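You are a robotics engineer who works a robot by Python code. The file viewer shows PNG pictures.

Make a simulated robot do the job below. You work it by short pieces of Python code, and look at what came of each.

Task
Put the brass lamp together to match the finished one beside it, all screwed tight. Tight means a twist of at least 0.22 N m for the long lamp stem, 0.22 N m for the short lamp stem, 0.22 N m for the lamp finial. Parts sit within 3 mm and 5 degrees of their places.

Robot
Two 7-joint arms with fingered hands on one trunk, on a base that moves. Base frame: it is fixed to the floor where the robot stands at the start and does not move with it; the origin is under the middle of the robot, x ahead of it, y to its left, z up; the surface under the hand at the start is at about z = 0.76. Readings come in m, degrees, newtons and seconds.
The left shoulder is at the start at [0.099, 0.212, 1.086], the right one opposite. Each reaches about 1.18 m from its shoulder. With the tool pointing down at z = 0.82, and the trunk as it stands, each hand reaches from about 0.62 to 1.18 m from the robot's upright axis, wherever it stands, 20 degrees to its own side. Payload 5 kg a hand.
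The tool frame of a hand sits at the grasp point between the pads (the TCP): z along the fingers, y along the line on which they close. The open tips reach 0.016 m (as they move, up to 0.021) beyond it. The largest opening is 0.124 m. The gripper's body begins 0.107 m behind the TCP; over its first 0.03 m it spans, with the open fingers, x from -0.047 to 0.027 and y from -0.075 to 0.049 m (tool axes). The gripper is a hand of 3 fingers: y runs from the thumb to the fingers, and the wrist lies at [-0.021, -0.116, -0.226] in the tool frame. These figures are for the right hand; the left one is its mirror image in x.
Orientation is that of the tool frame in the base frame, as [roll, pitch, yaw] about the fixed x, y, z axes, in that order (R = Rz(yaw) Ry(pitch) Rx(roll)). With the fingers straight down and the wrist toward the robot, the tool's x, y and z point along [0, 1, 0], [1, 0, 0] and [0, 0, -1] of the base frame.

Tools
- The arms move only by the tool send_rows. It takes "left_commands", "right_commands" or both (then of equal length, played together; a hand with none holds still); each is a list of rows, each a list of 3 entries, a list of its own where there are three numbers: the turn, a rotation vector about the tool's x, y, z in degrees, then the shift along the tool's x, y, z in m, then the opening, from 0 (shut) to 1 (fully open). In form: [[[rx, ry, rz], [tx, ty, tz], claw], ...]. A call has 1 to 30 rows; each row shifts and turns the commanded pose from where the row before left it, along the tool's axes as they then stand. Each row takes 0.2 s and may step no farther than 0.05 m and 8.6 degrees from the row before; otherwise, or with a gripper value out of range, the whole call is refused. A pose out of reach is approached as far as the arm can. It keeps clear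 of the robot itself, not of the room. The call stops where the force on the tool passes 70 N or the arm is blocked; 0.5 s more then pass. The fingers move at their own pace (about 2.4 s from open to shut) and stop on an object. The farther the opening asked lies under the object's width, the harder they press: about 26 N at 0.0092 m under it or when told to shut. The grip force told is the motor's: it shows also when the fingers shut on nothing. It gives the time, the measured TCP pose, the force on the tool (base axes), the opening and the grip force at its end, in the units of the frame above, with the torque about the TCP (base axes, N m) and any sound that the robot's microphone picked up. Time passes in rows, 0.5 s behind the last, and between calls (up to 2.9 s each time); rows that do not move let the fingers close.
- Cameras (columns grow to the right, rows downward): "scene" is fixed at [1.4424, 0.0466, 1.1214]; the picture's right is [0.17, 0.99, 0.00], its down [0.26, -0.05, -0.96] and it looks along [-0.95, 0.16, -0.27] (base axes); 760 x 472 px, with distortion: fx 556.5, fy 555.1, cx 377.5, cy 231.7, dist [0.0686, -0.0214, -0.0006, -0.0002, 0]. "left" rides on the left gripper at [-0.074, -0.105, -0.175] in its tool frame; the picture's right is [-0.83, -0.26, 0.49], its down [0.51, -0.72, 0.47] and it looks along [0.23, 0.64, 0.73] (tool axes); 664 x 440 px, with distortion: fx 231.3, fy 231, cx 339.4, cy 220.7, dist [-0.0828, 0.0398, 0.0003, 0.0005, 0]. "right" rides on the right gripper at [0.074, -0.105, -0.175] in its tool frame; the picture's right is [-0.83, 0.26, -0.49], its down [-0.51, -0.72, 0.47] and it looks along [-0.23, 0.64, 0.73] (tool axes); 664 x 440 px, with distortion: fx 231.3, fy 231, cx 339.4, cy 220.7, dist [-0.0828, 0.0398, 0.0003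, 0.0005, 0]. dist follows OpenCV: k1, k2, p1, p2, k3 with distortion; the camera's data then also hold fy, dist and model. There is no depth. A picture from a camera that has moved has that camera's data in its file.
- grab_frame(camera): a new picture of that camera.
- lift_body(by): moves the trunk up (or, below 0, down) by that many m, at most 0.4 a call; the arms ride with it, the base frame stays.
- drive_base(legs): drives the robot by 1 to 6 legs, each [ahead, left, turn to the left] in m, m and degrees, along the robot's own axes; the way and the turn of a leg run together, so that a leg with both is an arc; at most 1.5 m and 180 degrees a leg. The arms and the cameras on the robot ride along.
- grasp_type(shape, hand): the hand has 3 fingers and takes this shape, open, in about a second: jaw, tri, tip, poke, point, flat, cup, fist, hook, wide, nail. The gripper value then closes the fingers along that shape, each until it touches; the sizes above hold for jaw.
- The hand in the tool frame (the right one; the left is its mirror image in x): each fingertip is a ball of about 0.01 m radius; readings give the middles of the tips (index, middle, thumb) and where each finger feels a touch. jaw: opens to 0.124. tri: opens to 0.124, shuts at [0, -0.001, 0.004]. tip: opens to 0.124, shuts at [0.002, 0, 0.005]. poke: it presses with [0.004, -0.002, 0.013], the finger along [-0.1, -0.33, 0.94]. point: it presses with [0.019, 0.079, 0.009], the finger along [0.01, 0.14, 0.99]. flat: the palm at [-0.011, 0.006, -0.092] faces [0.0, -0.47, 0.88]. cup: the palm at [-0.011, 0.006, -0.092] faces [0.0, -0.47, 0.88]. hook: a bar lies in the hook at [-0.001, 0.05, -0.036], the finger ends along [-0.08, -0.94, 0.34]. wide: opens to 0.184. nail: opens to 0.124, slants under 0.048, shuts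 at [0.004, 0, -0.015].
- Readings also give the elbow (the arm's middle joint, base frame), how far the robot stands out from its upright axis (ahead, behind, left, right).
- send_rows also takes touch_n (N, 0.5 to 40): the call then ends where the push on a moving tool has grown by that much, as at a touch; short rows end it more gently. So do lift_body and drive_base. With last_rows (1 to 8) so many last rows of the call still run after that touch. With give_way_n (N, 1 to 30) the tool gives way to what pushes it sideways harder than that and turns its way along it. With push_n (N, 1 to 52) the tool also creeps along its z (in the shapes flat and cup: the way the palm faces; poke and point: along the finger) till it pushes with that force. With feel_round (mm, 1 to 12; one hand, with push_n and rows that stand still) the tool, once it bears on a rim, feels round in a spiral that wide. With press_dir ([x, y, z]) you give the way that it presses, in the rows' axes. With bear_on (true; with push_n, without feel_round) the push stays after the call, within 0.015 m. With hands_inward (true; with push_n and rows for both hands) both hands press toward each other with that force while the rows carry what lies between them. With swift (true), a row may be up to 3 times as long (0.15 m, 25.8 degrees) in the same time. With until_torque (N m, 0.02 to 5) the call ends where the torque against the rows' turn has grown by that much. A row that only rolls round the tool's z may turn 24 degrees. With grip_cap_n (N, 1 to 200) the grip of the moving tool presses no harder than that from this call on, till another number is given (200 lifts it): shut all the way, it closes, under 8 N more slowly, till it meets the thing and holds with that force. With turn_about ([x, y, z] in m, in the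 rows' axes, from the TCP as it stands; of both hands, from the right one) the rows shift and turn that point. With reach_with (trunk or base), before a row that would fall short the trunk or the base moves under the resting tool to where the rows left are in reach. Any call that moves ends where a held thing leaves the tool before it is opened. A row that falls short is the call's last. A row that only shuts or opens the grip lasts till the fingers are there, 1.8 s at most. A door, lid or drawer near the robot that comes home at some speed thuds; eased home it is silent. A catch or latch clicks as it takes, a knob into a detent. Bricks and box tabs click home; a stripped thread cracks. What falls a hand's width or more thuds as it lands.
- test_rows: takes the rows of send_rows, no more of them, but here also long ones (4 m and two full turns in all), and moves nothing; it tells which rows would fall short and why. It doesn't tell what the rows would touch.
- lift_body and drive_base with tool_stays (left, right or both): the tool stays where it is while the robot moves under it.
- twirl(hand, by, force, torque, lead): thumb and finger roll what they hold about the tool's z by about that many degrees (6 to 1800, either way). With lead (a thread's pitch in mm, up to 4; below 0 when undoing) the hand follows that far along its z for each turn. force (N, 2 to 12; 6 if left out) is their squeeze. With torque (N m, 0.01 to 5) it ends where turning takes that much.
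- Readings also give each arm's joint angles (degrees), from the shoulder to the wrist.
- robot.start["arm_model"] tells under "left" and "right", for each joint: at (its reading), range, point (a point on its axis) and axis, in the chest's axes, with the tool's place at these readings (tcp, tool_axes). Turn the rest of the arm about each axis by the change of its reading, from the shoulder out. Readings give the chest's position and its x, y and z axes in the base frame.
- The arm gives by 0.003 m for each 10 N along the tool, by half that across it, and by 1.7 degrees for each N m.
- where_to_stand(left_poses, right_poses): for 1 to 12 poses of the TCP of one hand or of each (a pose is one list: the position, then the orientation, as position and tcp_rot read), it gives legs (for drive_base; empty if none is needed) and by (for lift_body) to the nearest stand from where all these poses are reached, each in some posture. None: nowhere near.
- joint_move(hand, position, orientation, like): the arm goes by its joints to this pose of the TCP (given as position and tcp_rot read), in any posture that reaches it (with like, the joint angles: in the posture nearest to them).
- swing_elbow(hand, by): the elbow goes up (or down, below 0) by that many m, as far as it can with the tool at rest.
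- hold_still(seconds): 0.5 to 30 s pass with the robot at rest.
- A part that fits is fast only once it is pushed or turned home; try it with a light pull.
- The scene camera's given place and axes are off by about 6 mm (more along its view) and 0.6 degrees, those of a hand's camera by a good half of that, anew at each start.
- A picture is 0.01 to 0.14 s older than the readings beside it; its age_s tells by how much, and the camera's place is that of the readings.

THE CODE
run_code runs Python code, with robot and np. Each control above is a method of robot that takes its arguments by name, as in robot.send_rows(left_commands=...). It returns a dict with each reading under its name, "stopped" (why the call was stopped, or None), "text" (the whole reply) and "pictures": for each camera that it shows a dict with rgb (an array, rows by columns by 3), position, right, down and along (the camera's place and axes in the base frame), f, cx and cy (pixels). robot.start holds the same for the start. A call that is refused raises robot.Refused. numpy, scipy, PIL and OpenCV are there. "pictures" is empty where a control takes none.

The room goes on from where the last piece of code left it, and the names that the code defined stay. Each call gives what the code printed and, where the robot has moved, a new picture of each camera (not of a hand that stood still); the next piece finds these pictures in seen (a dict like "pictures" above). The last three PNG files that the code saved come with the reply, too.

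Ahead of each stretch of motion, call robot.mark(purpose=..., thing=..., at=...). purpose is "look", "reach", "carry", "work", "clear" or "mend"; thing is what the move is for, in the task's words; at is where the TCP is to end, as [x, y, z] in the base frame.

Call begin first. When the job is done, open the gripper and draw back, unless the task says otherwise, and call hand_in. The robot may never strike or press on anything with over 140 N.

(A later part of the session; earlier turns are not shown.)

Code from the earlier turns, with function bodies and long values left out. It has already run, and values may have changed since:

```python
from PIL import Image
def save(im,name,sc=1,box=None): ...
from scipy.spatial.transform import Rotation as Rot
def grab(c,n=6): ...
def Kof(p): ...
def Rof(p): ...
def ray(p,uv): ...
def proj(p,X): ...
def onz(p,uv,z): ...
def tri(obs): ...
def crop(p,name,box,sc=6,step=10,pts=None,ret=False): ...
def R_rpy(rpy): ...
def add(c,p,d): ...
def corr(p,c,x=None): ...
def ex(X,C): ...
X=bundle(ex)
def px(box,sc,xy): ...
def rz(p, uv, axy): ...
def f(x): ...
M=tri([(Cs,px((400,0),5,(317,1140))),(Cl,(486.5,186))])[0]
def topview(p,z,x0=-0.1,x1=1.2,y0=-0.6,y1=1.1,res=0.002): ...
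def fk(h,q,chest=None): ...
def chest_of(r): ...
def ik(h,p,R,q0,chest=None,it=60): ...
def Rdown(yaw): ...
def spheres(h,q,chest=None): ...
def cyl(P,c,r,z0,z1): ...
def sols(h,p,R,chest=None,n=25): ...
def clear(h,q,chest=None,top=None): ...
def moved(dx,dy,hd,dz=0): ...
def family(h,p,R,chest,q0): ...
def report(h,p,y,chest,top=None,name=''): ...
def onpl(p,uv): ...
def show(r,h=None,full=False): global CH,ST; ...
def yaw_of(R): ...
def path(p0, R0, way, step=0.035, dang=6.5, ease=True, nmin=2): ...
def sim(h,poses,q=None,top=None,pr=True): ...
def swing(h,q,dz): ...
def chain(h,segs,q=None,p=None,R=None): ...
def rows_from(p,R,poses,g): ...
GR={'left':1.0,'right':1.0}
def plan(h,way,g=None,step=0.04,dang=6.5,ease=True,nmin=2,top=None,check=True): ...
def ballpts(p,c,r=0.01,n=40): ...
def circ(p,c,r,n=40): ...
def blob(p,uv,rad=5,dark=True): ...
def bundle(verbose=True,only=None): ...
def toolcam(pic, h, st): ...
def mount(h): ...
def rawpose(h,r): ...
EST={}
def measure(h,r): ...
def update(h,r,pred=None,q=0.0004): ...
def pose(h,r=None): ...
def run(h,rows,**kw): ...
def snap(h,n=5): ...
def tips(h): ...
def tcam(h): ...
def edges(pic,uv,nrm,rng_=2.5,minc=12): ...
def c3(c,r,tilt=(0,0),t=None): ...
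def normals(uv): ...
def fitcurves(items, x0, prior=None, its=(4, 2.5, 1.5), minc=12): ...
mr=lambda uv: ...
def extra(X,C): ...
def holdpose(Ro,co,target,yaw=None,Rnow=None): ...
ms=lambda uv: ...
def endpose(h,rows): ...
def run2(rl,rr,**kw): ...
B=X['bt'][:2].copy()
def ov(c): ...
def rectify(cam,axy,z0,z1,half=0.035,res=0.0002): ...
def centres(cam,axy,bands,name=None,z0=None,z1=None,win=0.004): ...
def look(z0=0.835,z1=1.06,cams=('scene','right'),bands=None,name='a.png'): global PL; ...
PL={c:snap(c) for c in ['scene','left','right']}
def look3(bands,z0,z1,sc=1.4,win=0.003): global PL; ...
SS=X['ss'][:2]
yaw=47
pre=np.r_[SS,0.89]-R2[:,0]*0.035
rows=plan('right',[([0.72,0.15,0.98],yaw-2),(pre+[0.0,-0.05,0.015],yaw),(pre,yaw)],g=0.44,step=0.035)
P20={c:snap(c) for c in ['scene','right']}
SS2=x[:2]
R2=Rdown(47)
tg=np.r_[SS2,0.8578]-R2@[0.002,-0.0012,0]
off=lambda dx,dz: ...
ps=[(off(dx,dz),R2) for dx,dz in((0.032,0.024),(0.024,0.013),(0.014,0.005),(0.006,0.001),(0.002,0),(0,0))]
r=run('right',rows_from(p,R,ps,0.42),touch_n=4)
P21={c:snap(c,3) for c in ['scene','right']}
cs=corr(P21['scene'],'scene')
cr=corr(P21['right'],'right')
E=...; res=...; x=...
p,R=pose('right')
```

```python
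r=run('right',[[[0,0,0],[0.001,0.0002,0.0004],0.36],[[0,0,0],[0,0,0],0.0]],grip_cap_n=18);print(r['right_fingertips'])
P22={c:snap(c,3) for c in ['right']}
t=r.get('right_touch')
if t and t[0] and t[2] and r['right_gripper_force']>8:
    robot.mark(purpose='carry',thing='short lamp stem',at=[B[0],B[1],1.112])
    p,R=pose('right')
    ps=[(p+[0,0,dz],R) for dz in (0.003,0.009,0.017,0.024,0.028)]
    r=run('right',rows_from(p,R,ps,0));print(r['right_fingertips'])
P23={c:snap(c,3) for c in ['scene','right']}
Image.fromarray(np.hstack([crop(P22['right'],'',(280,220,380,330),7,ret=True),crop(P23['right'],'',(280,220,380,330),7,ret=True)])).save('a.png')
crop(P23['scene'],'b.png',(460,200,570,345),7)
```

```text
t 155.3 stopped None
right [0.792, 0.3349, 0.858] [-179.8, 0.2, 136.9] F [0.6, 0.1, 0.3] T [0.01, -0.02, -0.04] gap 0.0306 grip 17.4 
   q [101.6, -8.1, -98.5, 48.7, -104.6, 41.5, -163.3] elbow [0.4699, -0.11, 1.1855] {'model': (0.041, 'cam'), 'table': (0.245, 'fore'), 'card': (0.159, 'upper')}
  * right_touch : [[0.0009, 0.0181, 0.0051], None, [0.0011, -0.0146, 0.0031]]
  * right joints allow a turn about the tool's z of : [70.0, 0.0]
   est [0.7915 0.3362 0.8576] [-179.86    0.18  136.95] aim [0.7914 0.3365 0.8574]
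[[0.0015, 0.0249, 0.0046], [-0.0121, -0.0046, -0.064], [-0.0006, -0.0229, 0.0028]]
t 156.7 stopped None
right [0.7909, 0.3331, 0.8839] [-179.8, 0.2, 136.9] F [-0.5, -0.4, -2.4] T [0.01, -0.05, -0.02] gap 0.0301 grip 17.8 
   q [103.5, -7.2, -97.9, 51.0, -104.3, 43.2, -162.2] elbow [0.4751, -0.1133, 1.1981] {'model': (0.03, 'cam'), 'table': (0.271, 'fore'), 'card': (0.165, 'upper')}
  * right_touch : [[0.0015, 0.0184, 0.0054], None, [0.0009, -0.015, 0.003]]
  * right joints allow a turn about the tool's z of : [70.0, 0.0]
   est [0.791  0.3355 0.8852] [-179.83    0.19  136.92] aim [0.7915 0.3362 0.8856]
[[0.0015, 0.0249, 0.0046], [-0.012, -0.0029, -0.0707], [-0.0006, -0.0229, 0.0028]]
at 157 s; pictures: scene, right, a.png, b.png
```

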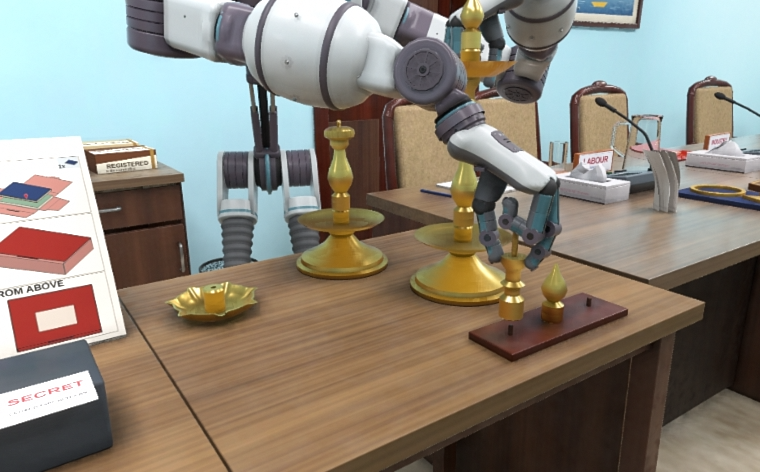

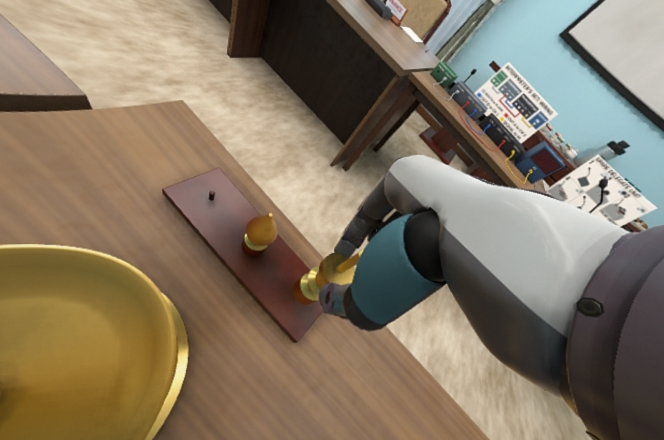

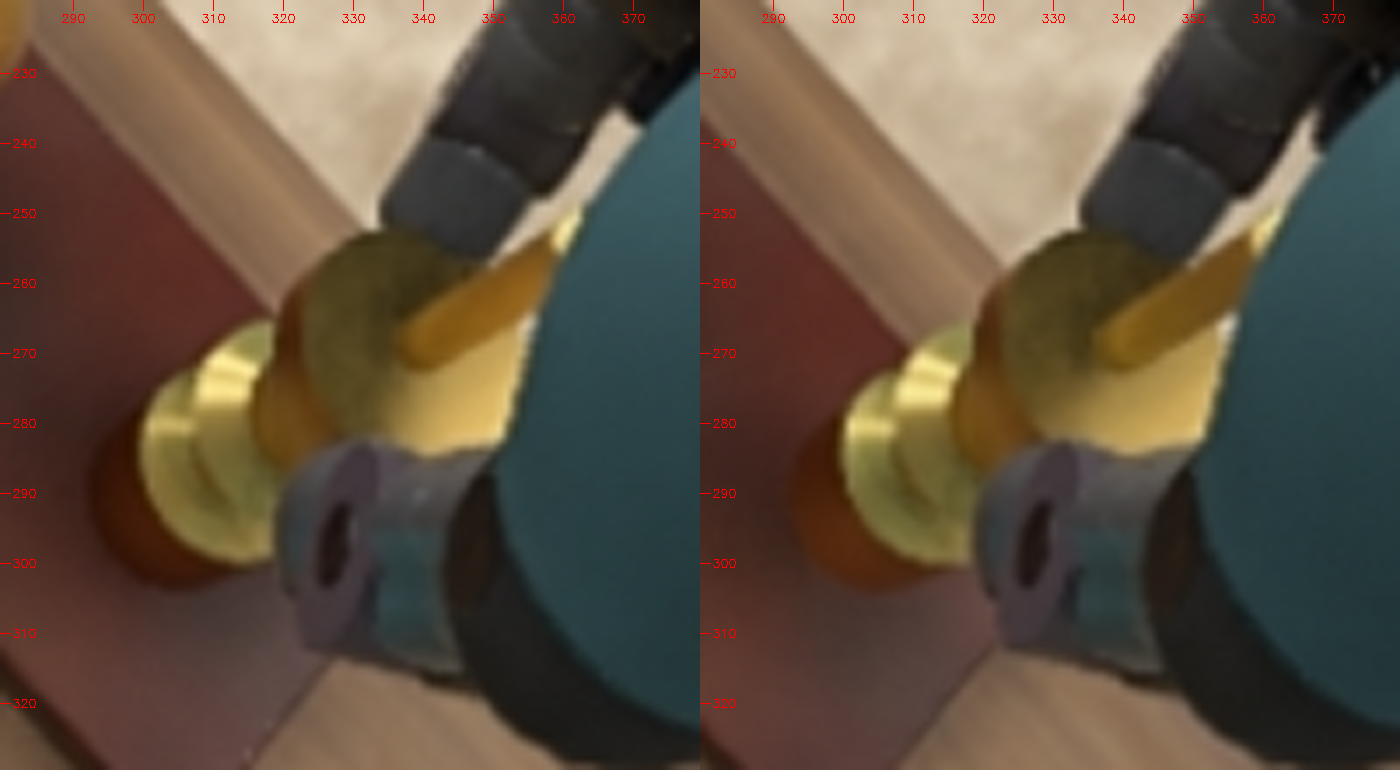

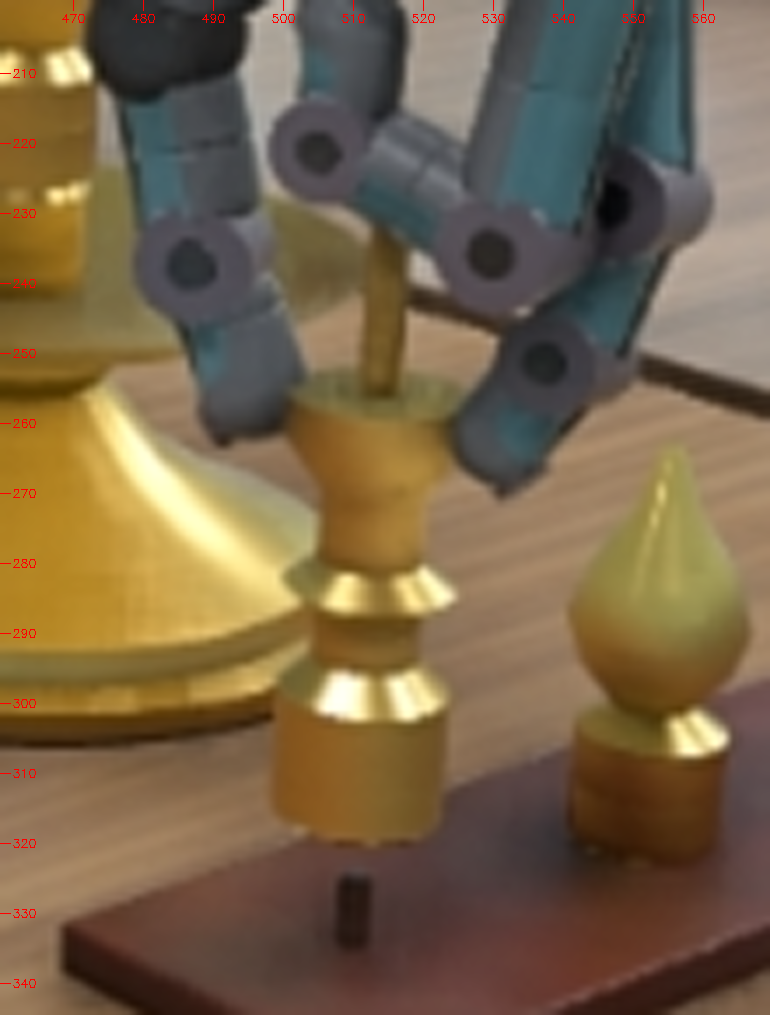

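```python
cS=np.array([0.0015,0.0005,0.0872])
p,R=pose('right');Rg=R.copy()
R2=Rot.from_euler('z',48-yaw_of(R),degrees=True).as_matrix()@R
Bt=B+[0.0003,-0.0005]
tg=np.r_[Bt,1.0435]-R2@cS
rows=plan('right',[([0.795,0.26,0.895],46),([0.71,0.14,1.02],46),([0.56,0.11,1.14],47),(tg+[0.025,-0.006,0.012],R2),(tg,R2)],g=0,step=0.035)
r=run('right',rows);print(r['right_fingertips'])
update('left',r,pose('left'),q=0.0003)
bS={'scene':[(0.993,0.998,.0168),(1.026,1.033,.004),(1.048,1.064,.0163),(1.1,1.108,.0097),(1.135,1.15,.004)],'left':[(0.925,0.935,.023),(1.008,1.014,.027),(1.048,1.062,.0163),(1.1,1.108,.0097)],'right':[(1.048,1.06,.0163)]}
look3(bS,0.91,1.19,sc=1.0)
```

```text
right bad 0 q [ 127.   26.  -92.  132. -111.   67. -115.] elbow [ 0.44 -0.39  1.39] margin (11, 7) {'model': (0.033, 'cam'), 'table': (0.272, 'fore'), 'card': (0.134, 'fore')}
20 rows; every row is in reach
t 161.2 stopped None
right [0.4266, 0.142, 1.1303] [-179.7, 0.2, 138.0] F [0.3, 0.0, -3.0] T [0.04, -0.03, -0.03] gap 0.0299 grip 17.6 
   q [126.5, 26.2, -90.9, 131.8, -110.9, 67.8, -115.2] elbow [0.444, -0.3913, 1.3838] {'model': (0.109, 'fing'), 'table': (0.441, 'upper'), 'card': (0.308, 'fore')}
  * right_touch : [[0.0015, 0.0177, 0.0054], None, [0.0015, -0.0154, 0.0031]]
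  * right joints allow a turn about the tool's z of : [330.0, -40.0]
   est [0.4268 0.1427 1.1307] [-179.73    0.26  138.  ] aim [0.4274 0.1439 1.1307]
[[0.0008, 0.0249, 0.0037], [-0.012, -0.0029, -0.0707], [-0.0006, -0.0229, 0.0028]]
scene n [0.09 1.  ] | z0.996 c-0.53 r17.2 sd0.03 | z1.030 c+1.47 r1.8 sd0.36 | z1.056 c-3.20 r16.2 sd0.11 | z1.104 c-3.06 r10.2 sd0.09 | z1.143 c-2.56 r3.8 sd0.18
left n [-0.95 -0.31] | z0.930 c-0.52 r22.7 sd0.30 | z1.011 c-1.94 r27.0 sd0.19 | z1.055 c-0.49 r15.4 sd1.01 | z1.104 c-0.12 r9.6 sd0.10
right n [ 0.23 -0.97] | z1.054 c+1.08 r17.4 sd0.92
at 161 s; pictures: scene, right, a.png
```

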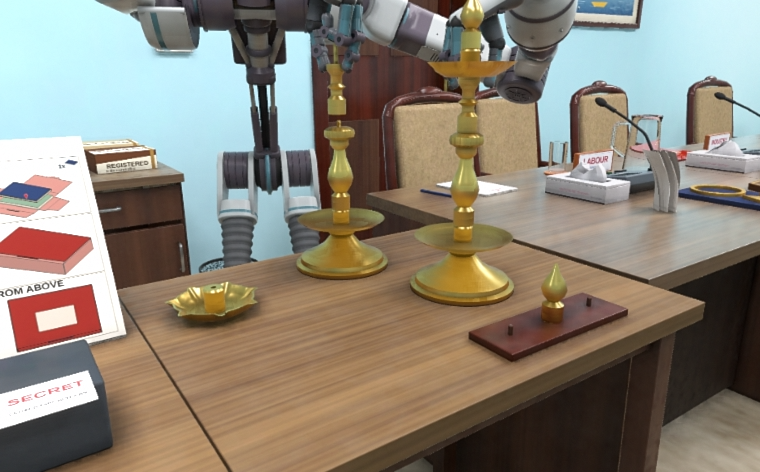

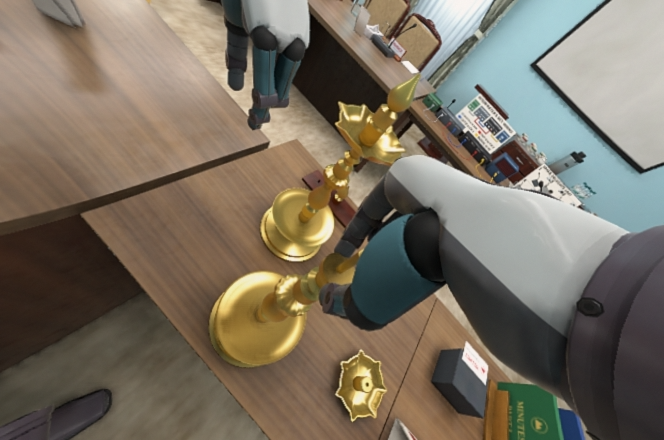

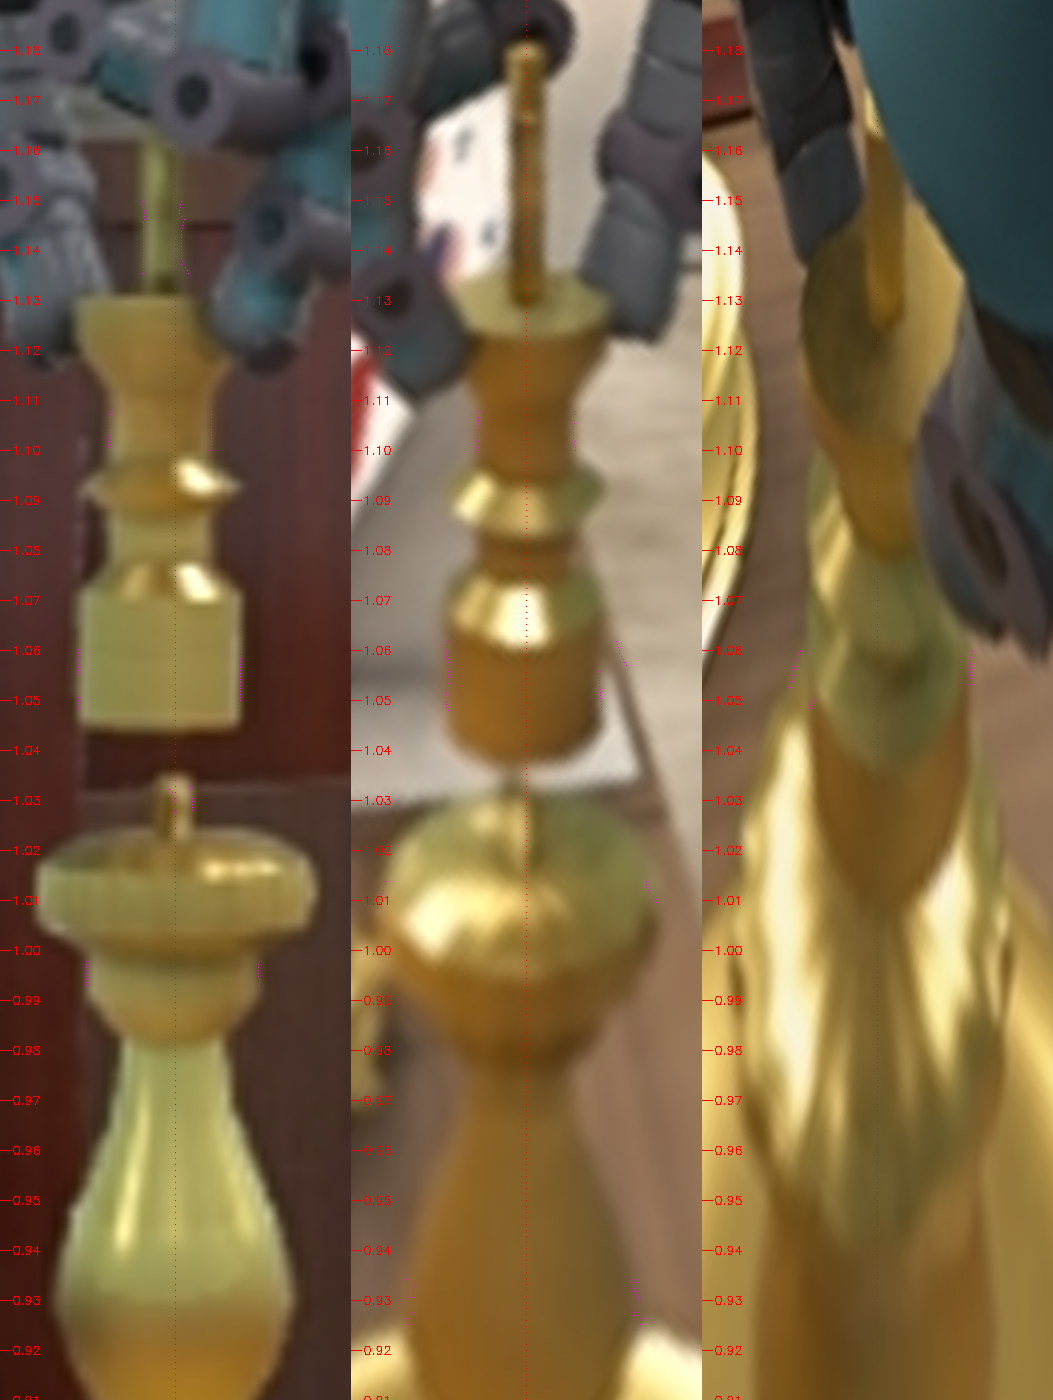

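```python
p,R=pose('right');bot=p+R@cS
R2=Rot.from_rotvec([np.radians(0.3),0,0]).as_matrix()@R
b2=bot+[-0.0005,0.0028,0]
ps=[(b2+[0,0,-dz]-R2@cS,R2) for dz in (0.001,0.004,0.007,0.009,0.011,0.013,0.015,0.017,0.019,0.021,0.023)]
r=run('right',rows_from(p,R,ps,0),touch_n=5)
bS={'scene':[(0.993,0.998,.0168),(1.038,1.048,.0163),(1.087,1.093,.0097),(1.12,1.135,.004)],'left':[(0.925,0.935,.023),(1.036,1.048,.016),(1.085,1.092,.0097)]}
look3(bS,0.97,1.18,sc=1.2)
```

```text
t 163.4 stopped stopped in row 9 (right hand): the force on the tool changed by as much as was asked; the commanded pose now lies on the row's line, as far along as the tool got
right [0.4248, 0.1481, 1.1186] [-179.9, 0.0, 138.1] F [0.0, -0.3, -1.1] T [0.01, -0.01, 0.04] gap 0.0304 grip 17.7 
   q [125.3, 25.7, -91.5, 132.0, -112.9, 67.6, -114.2] elbow [0.4485, -0.3871, 1.373] {'model': (0.105, 'fing'), 'table': (0.441, 'upper'), 'card': (0.298, 'fore')}
  * right_touch : [[0.0011, 0.0185, 0.0042], None, [0.0007, -0.0151, 0.0027]]
  * right joints allow a turn about the tool's z of : [330.0, -40.0]
  * stopped in row 9 (right hand) : the force on the tool changed by as much as was asked; the commanded pose now lies on the row's line, as far along as the tool got
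   est [0.4256 0.1475 1.1189] [-179.98   -0.02  138.05] aim [0.4263 0.145  1.1077]
scene n [0.09 1.  ] | z0.996 c-0.58 r17.2 sd0.05 | z1.043 c+1.76 r16.3 sd0.02 | z1.090 c+2.15 r9.9 sd0.09 | z1.127 c-0.11 r1.4 sd1.01
left n [-0.95 -0.31] | z0.930 c+nan rnan sdnan | z1.042 c+0.30 r15.8 sd0.13 | z1.089 c-0.04 r10.0 sd0.18
right n [ 0.2  -0.98]
at 163 s; pictures: scene, right, a.png
```

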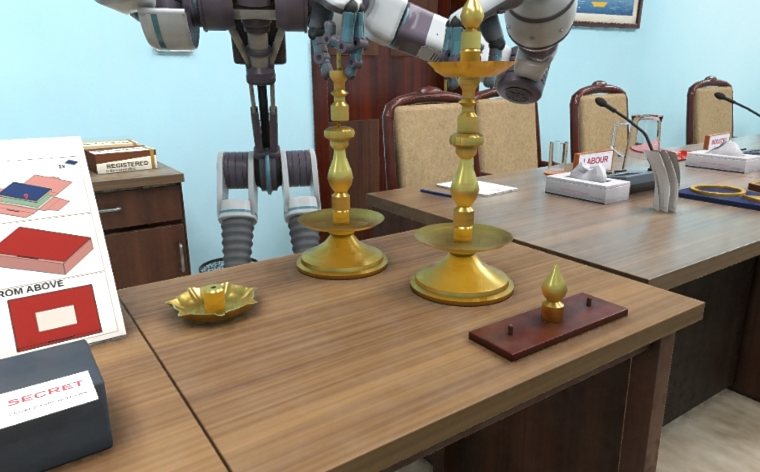

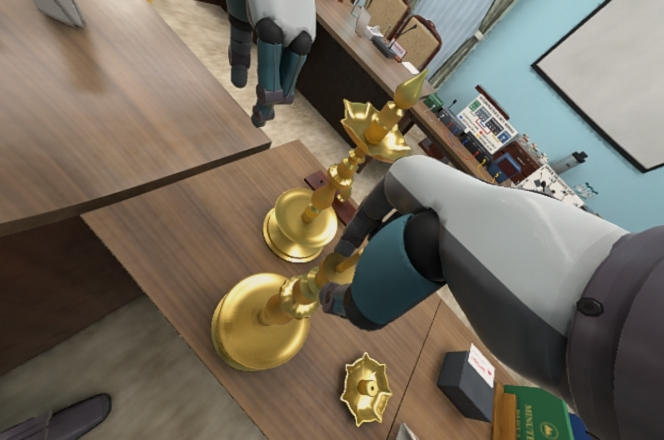

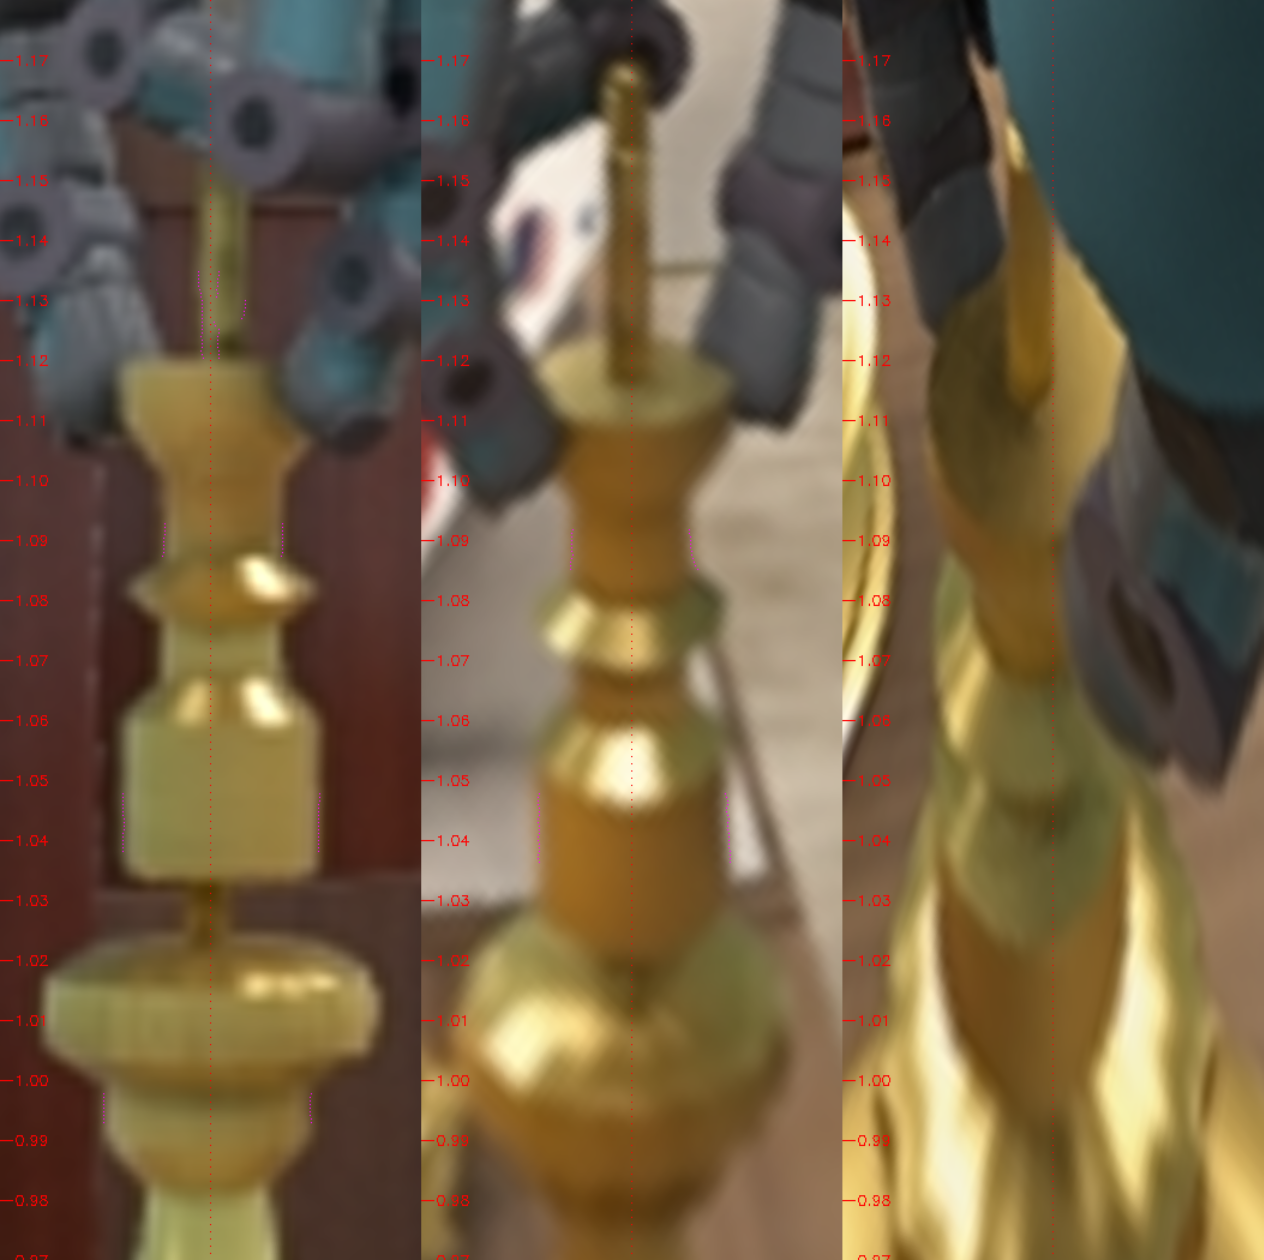

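```python
p,R=pose('right');p2=p+[0.0018,-0.0022,0]
ps=[(p+(p2-p)*0.6+[0,0,0.0008],R)]+[(p2+[0,0,-dz],R) for dz in (-0.0008,-0.0005,0.0005,0.002,0.004,0.006,0.008,0.010)]
r=run('right',rows_from(p,R,ps,0),touch_n=5)
bS={'scene':[(0.993,0.998,.0168),(1.036,1.046,.0163),(1.083,1.089,.0097)],'left':[(1.008,1.014,.027),(1.034,1.044,.016),(1.081,1.088,.0097)]}
look3(bS,0.97,1.18,sc=1.2)
```

```text
t 165.6 stopped stopped in row 8 (right hand): the force on the tool changed by as much as was asked; the commanded pose now lies on the row's line, as far along as the tool got
right [0.4269, 0.1445, 1.113] [180.0, 0.0, 138.1] F [-2.4, 0.4, -3.5] T [0.01, -0.04, 0.0] gap 0.0303 grip 18.5 
   q [124.6, 26.2, -91.9, 132.1, -113.8, 67.3, -114.5] elbow [0.4477, -0.388, 1.3667] {'model': (0.105, 'fing'), 'table': (0.441, 'upper'), 'card': (0.292, 'fore')}
  * right_touch : [[0.0026, 0.0174, 0.0047], None, [0.001, -0.0152, 0.0035]]
  * right joints allow a turn about the tool's z of : [330.0, -40.0]
  * stopped in row 8 (right hand) : the force on the tool changed by as much as was asked; the commanded pose now lies on the row's line, as far along as the tool got
   est [0.4277 0.1448 1.1127] [179.94   0.02 138.07] aim [0.4274 0.1453 1.1089]
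scene n [0.09 1.  ] | z0.996 c-0.54 r17.2 sd0.03 | z1.041 c-0.13 r16.0 sd0.05 | z1.086 c-0.63 r10.4 sd0.03
left n [-0.95 -0.31] | z1.011 c-1.96 r27.2 sd0.24 | z1.039 c-1.52 r15.7 sd0.08 | z1.085 c-0.31 r11.0 sd0.64
right n [ 0.22 -0.97]
at 166 s; pictures: scene, right, a.png
```

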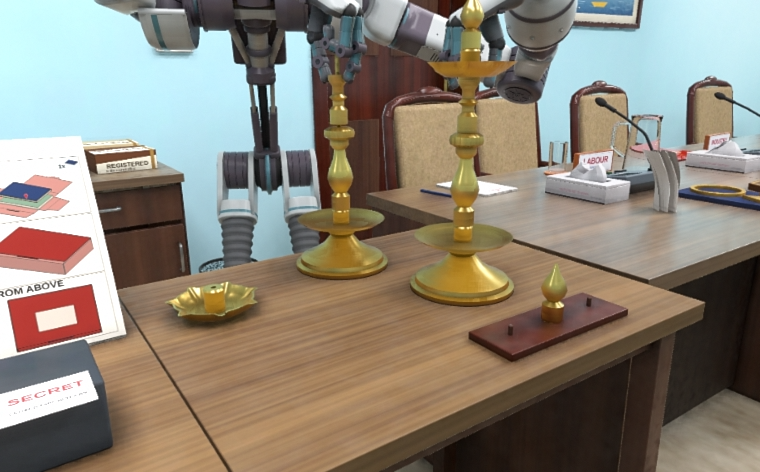

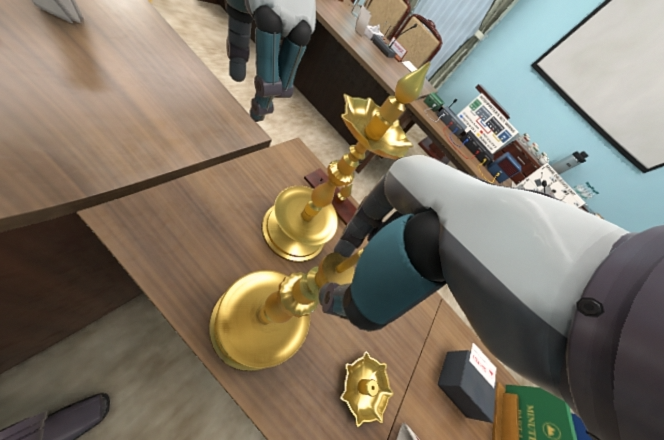

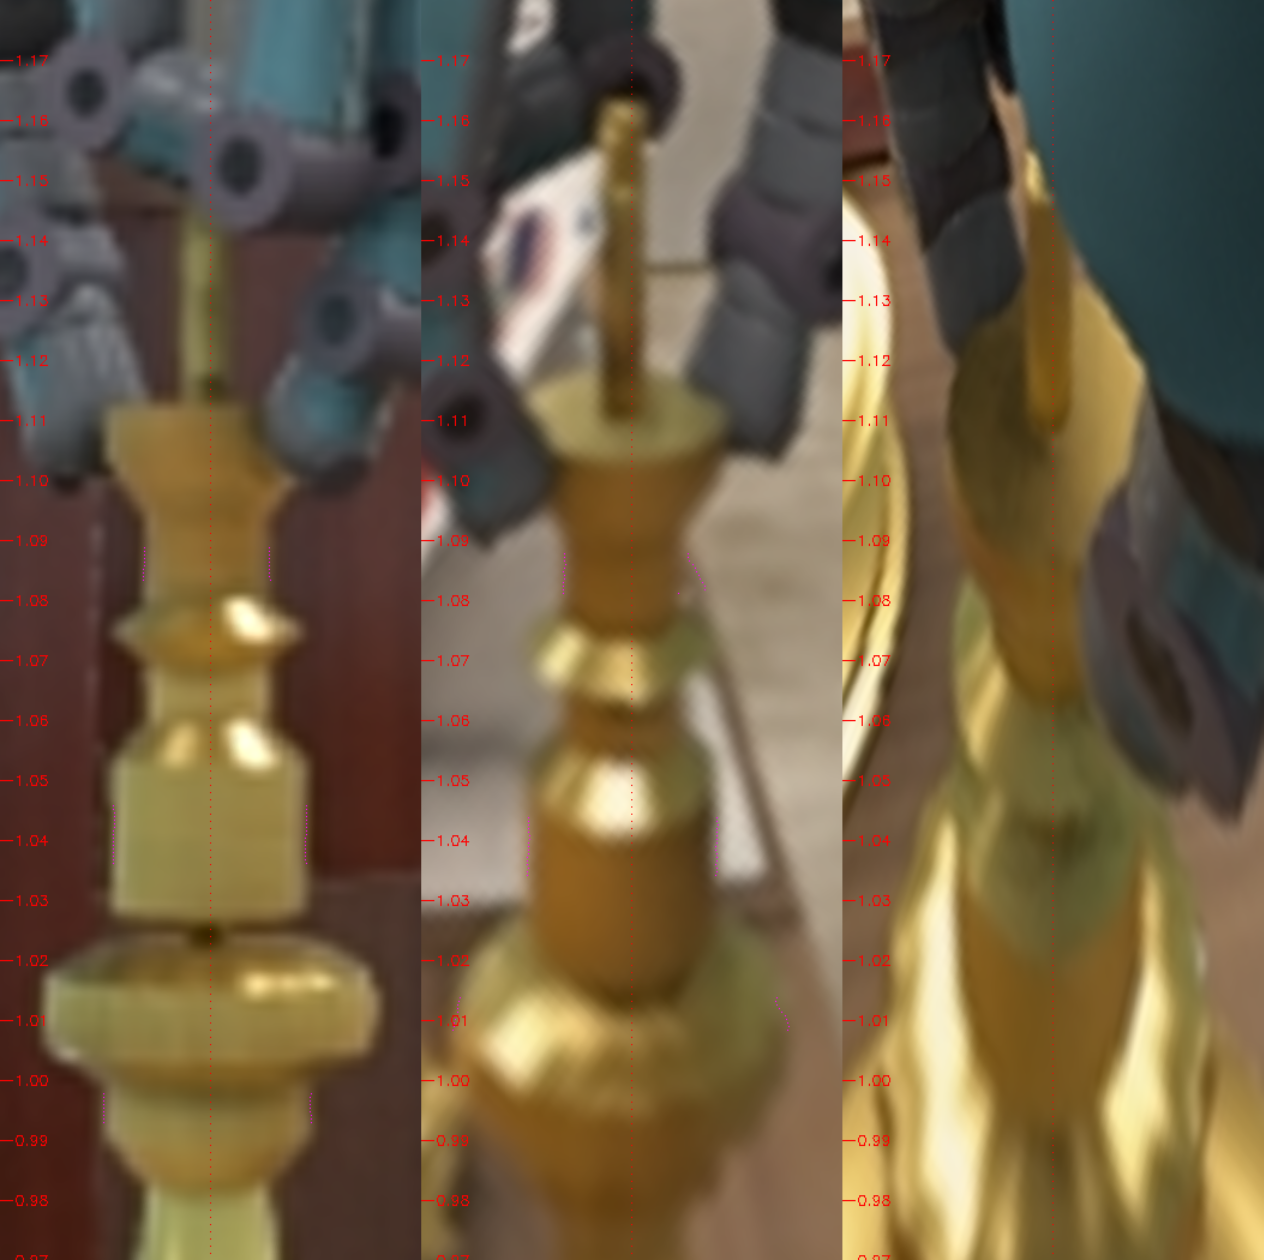

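```python
robot.mark(purpose='work',thing='short lamp stem',at=[0.427,0.145,1.108])
before=PL['scene']
r=robot.twirl(hand='right',by=1020,force=8,torque=0.15,lead=1.9);show(r,'right');update('right',r);print(r['right_fingertips'],EST['right'][0])
bS={'scene':[(0.993,0.998,.0168),(1.03,1.042,.0163),(1.079,1.085,.0097)],'left':[(1.008,1.014,.027),(1.03,1.04,.016)]}
look3(bS,0.97,1.18,sc=1.2)
cs=corr(PL['scene'],'scene')
vm,om,_=centres(cs,M,[],'model',0.97,1.18);vb,_,_=centres(cs,B,[],'ours',0.97,1.18)
Image.fromarray(np.hstack([vb,vm])).save('b.png')
```

```text
t 226.8 stopped the twist at the wrist rose to the torque asked for
right [0.4278, 0.1443, 1.1075] [-179.8, 0.1, 138.1] F [-0.2, 0.2, -0.3] T [0.02, 0.0, 0.01] gap 0.0492 grip 0.0 
   q [123.7, 26.1, -91.9, 132.1, -114.5, 67.7, -114.5] elbow [0.4511, -0.3915, 1.3593] {'model': (0.105, 'fing'), 'table': (0.441, 'upper'), 'card': (0.285, 'fore')}
  * fingers rolled : 1011.0
  * strokes : 26
[[0.0005, 0.0338, 0.0052], [-0.0118, -0.0042, -0.0562], [0.0, -0.0346, 0.0022]] [0.4277 0.1447 1.1071]
scene n [0.09 1.  ] | z0.996 c-0.52 r17.2 sd0.03 | z1.036 c-0.24 r16.0 sd0.05 | z1.082 c-0.76 r10.5 sd0.05
left n [-0.95 -0.31] | z1.011 c-1.02 r27.7 sd0.98 | z1.035 c-1.58 r15.7 sd0.14
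right n [ 0.22 -0.98] 
model n [0.32 0.95] 
ours n [0.09 1.  ]
at 227 s; pictures: scene, right, a.png, b.png
```

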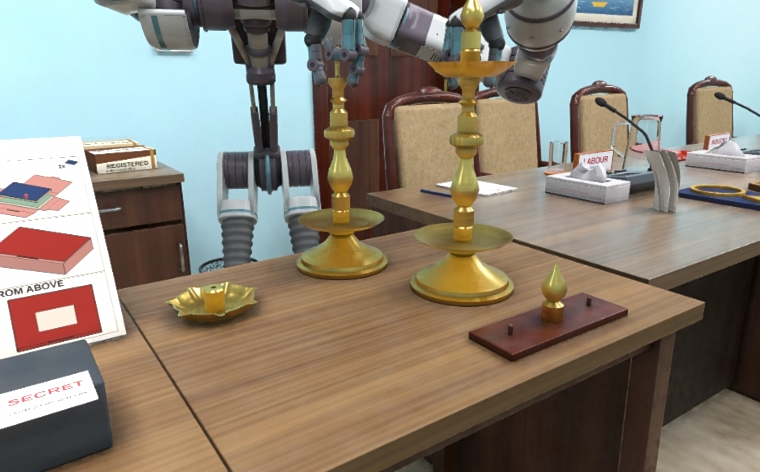

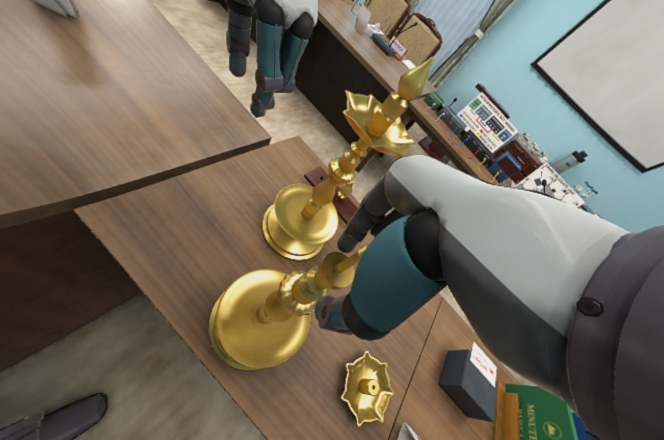

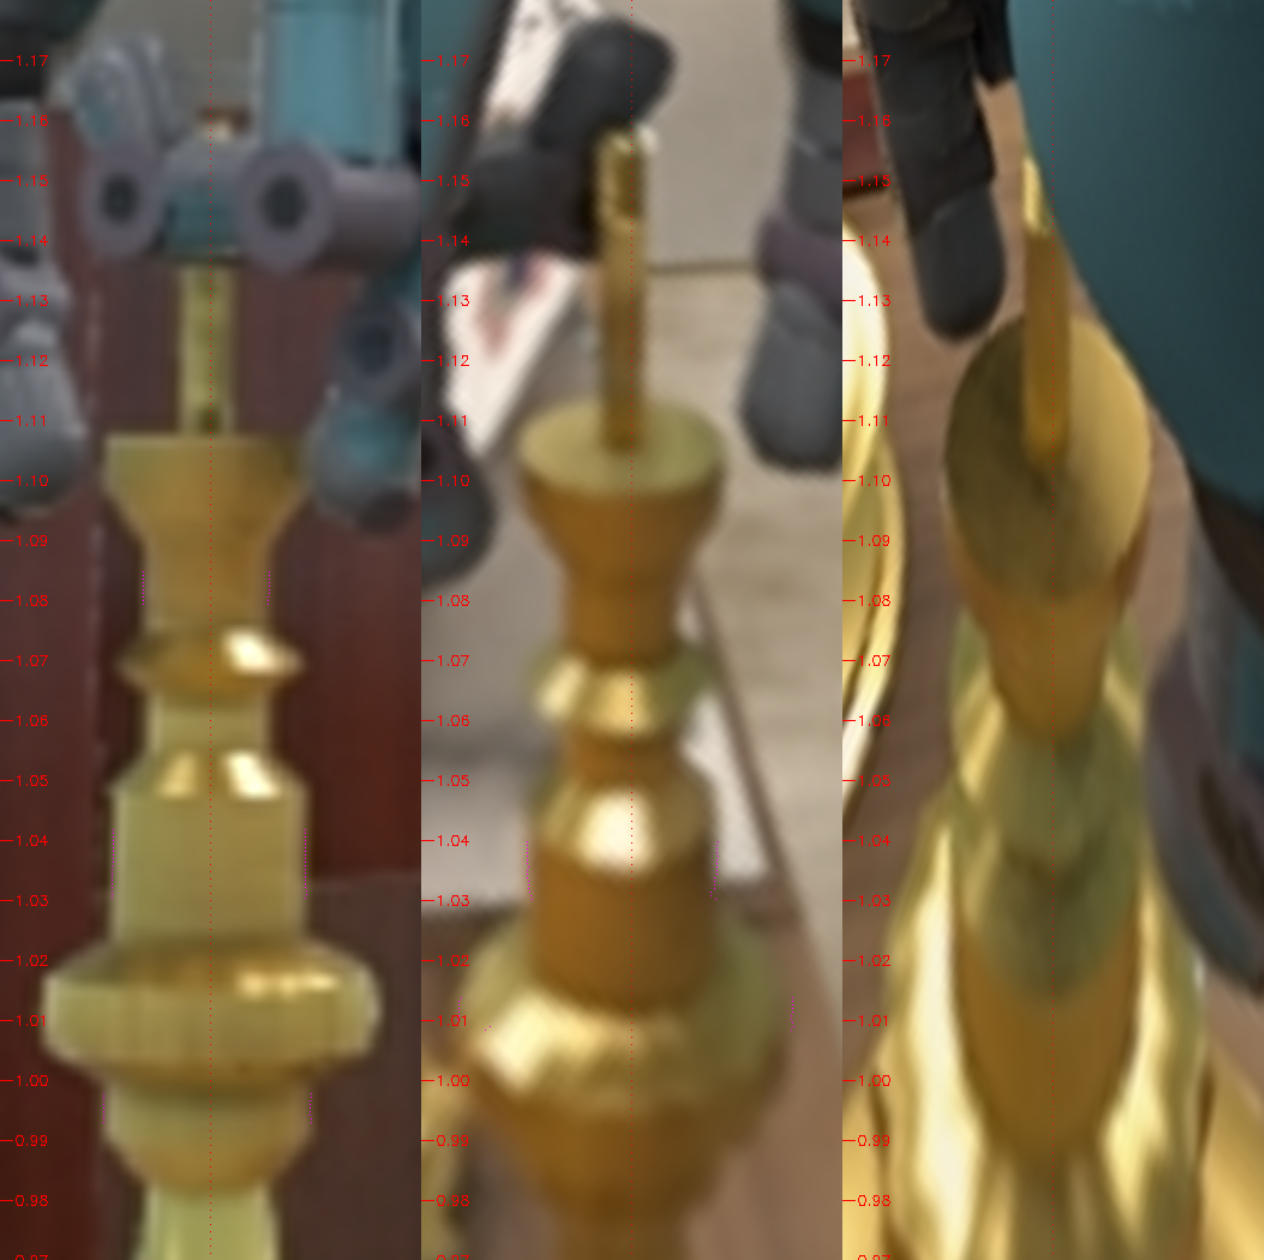

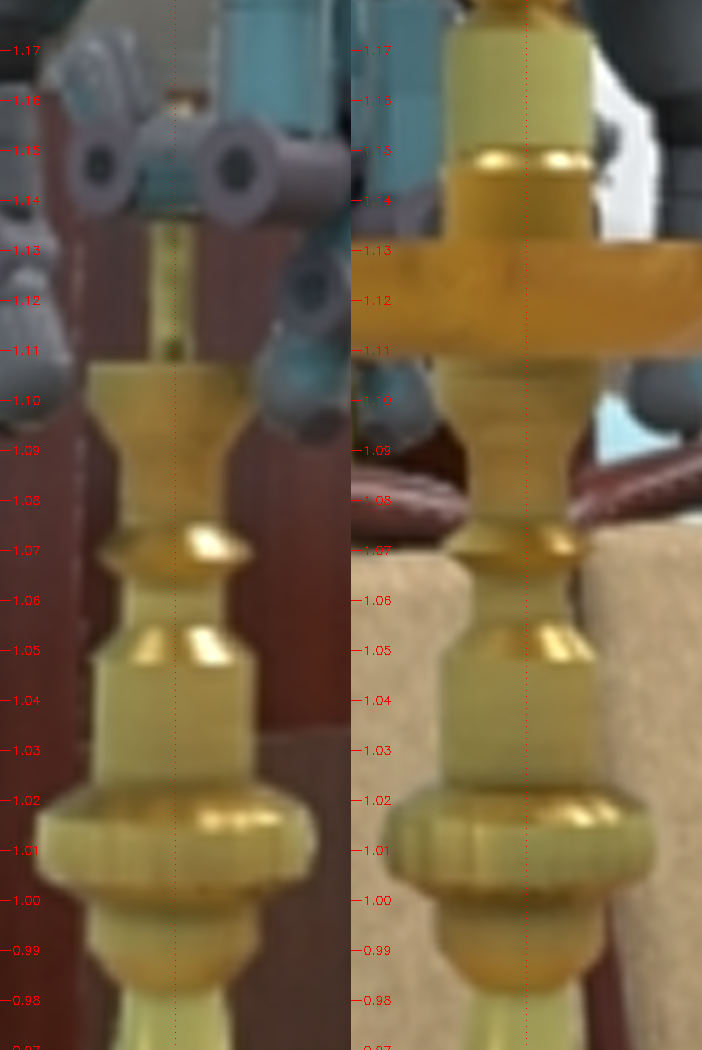

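```python
tc=tcam('right');tc['rgb']=PL['right']['rgb'];p,R=pose('right')
x,sd,res,E=fitcurves([(tc,lambda x:c3([x[0],x[1],p[2]-1.1078],0.0167),lambda uv:(uv[:,0]<348)&(uv[:,1]<286))],[0.002,0],minc=6);print(x,res,len(E[0]))
d=np.clip(x-[0.0018,0.0],-0.002,0.002)
r=run('right',[[[0,0,0],[d[0],d[1],-0.0006],0.33],[[0,0,0],[0,0,0],0.0],[[0,0,0],[0,0,0],0.0]],grip_cap_n=24);print(r['right_fingertips'])
T0=r['right_wrist_torque'][2]
r=run('right',[[[0,0,1.5],[0,0,0],0.0]]*24,until_torque=0.33,turn_about=[0.0018,0,0]);print(r['right_fingertips'])
PL={'scene':snap('scene')}
Image.fromarray(np.hstack([crop(before,'',(290,195,395,285),7,ret=True),crop(PL['scene'],'',(290,195,395,285),7,ret=True)])).save('b.png')
```

```text
[ 0.0025 -0.0003] 0.1622070336650804 42
t 229.3 stopped None
right [0.4281, 0.1432, 1.1074] [180.0, 0.0, 137.8] F [0.2, -1.7, 0.9] T [0.03, -0.03, -0.07] gap 0.0308 grip 24.1 
   q [123.8, 26.2, -91.9, 132.4, -114.6, 67.8, -114.3] elbow [0.4486, -0.3914, 1.3598] {'model': (0.107, 'fing'), 'table': (0.441, 'upper'), 'card': (0.286, 'fore')}
  * left_mean force : [-0.34, -0.09, -0.17]
  * right_mean force : [-0.31, -0.6, 0.0]
  * right_touch : [[0.0024, 0.0191, 0.0048], None, [-0.0002, -0.0139, 0.0025]]
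  * right joints allow a turn about the tool's z of : [330.0, -40.0]
   est [0.4274 0.1442 1.1074] [-179.95    0.06  137.96] aim [0.4269 0.145  1.1077]
[[0.0009, 0.0264, 0.0059], [-0.0122, -0.0036, -0.0677], [-0.0007, -0.0204, 0.0028]]
t 234.1 stopped stopped in row 12 (right hand): the torque grew by the amount asked; the commanded pose is now the measured one
right [0.4253, 0.1435, 1.1063] [179.9, -0.2, 121.9] F [-0.9, -0.9, 0.5] T [0.0, 0.07, 0.32] gap 0.0297 grip 23.7 
   q [124.6, 22.4, -91.9, 133.3, -117.8, 78.7, -96.0] elbow [0.4593, -0.3609, 1.368] {'model': (0.109, 'fing'), 'table': (0.441, 'upper'), 'card': (0.292, 'fore')}
  * right_touch : [[0.0005, 0.019, 0.0046], None, [0.0005, -0.0147, 0.0033]]
  * right joints allow a turn about the tool's z of : [310.0, -50.0]
  * stopped in row 12 (right hand) : the torque grew by the amount asked; the commanded pose is now the measured one
   est [0.4264 0.1434 1.1073] [179.92  -0.13 121.9 ] aim [0.4274 0.1442 1.1074]
[[0.002, 0.0249, 0.0044], [-0.0117, -0.002, -0.0711], [-0.0018, -0.0223, 0.0029]]
at 234 s; pictures: scene, right, b.png
```

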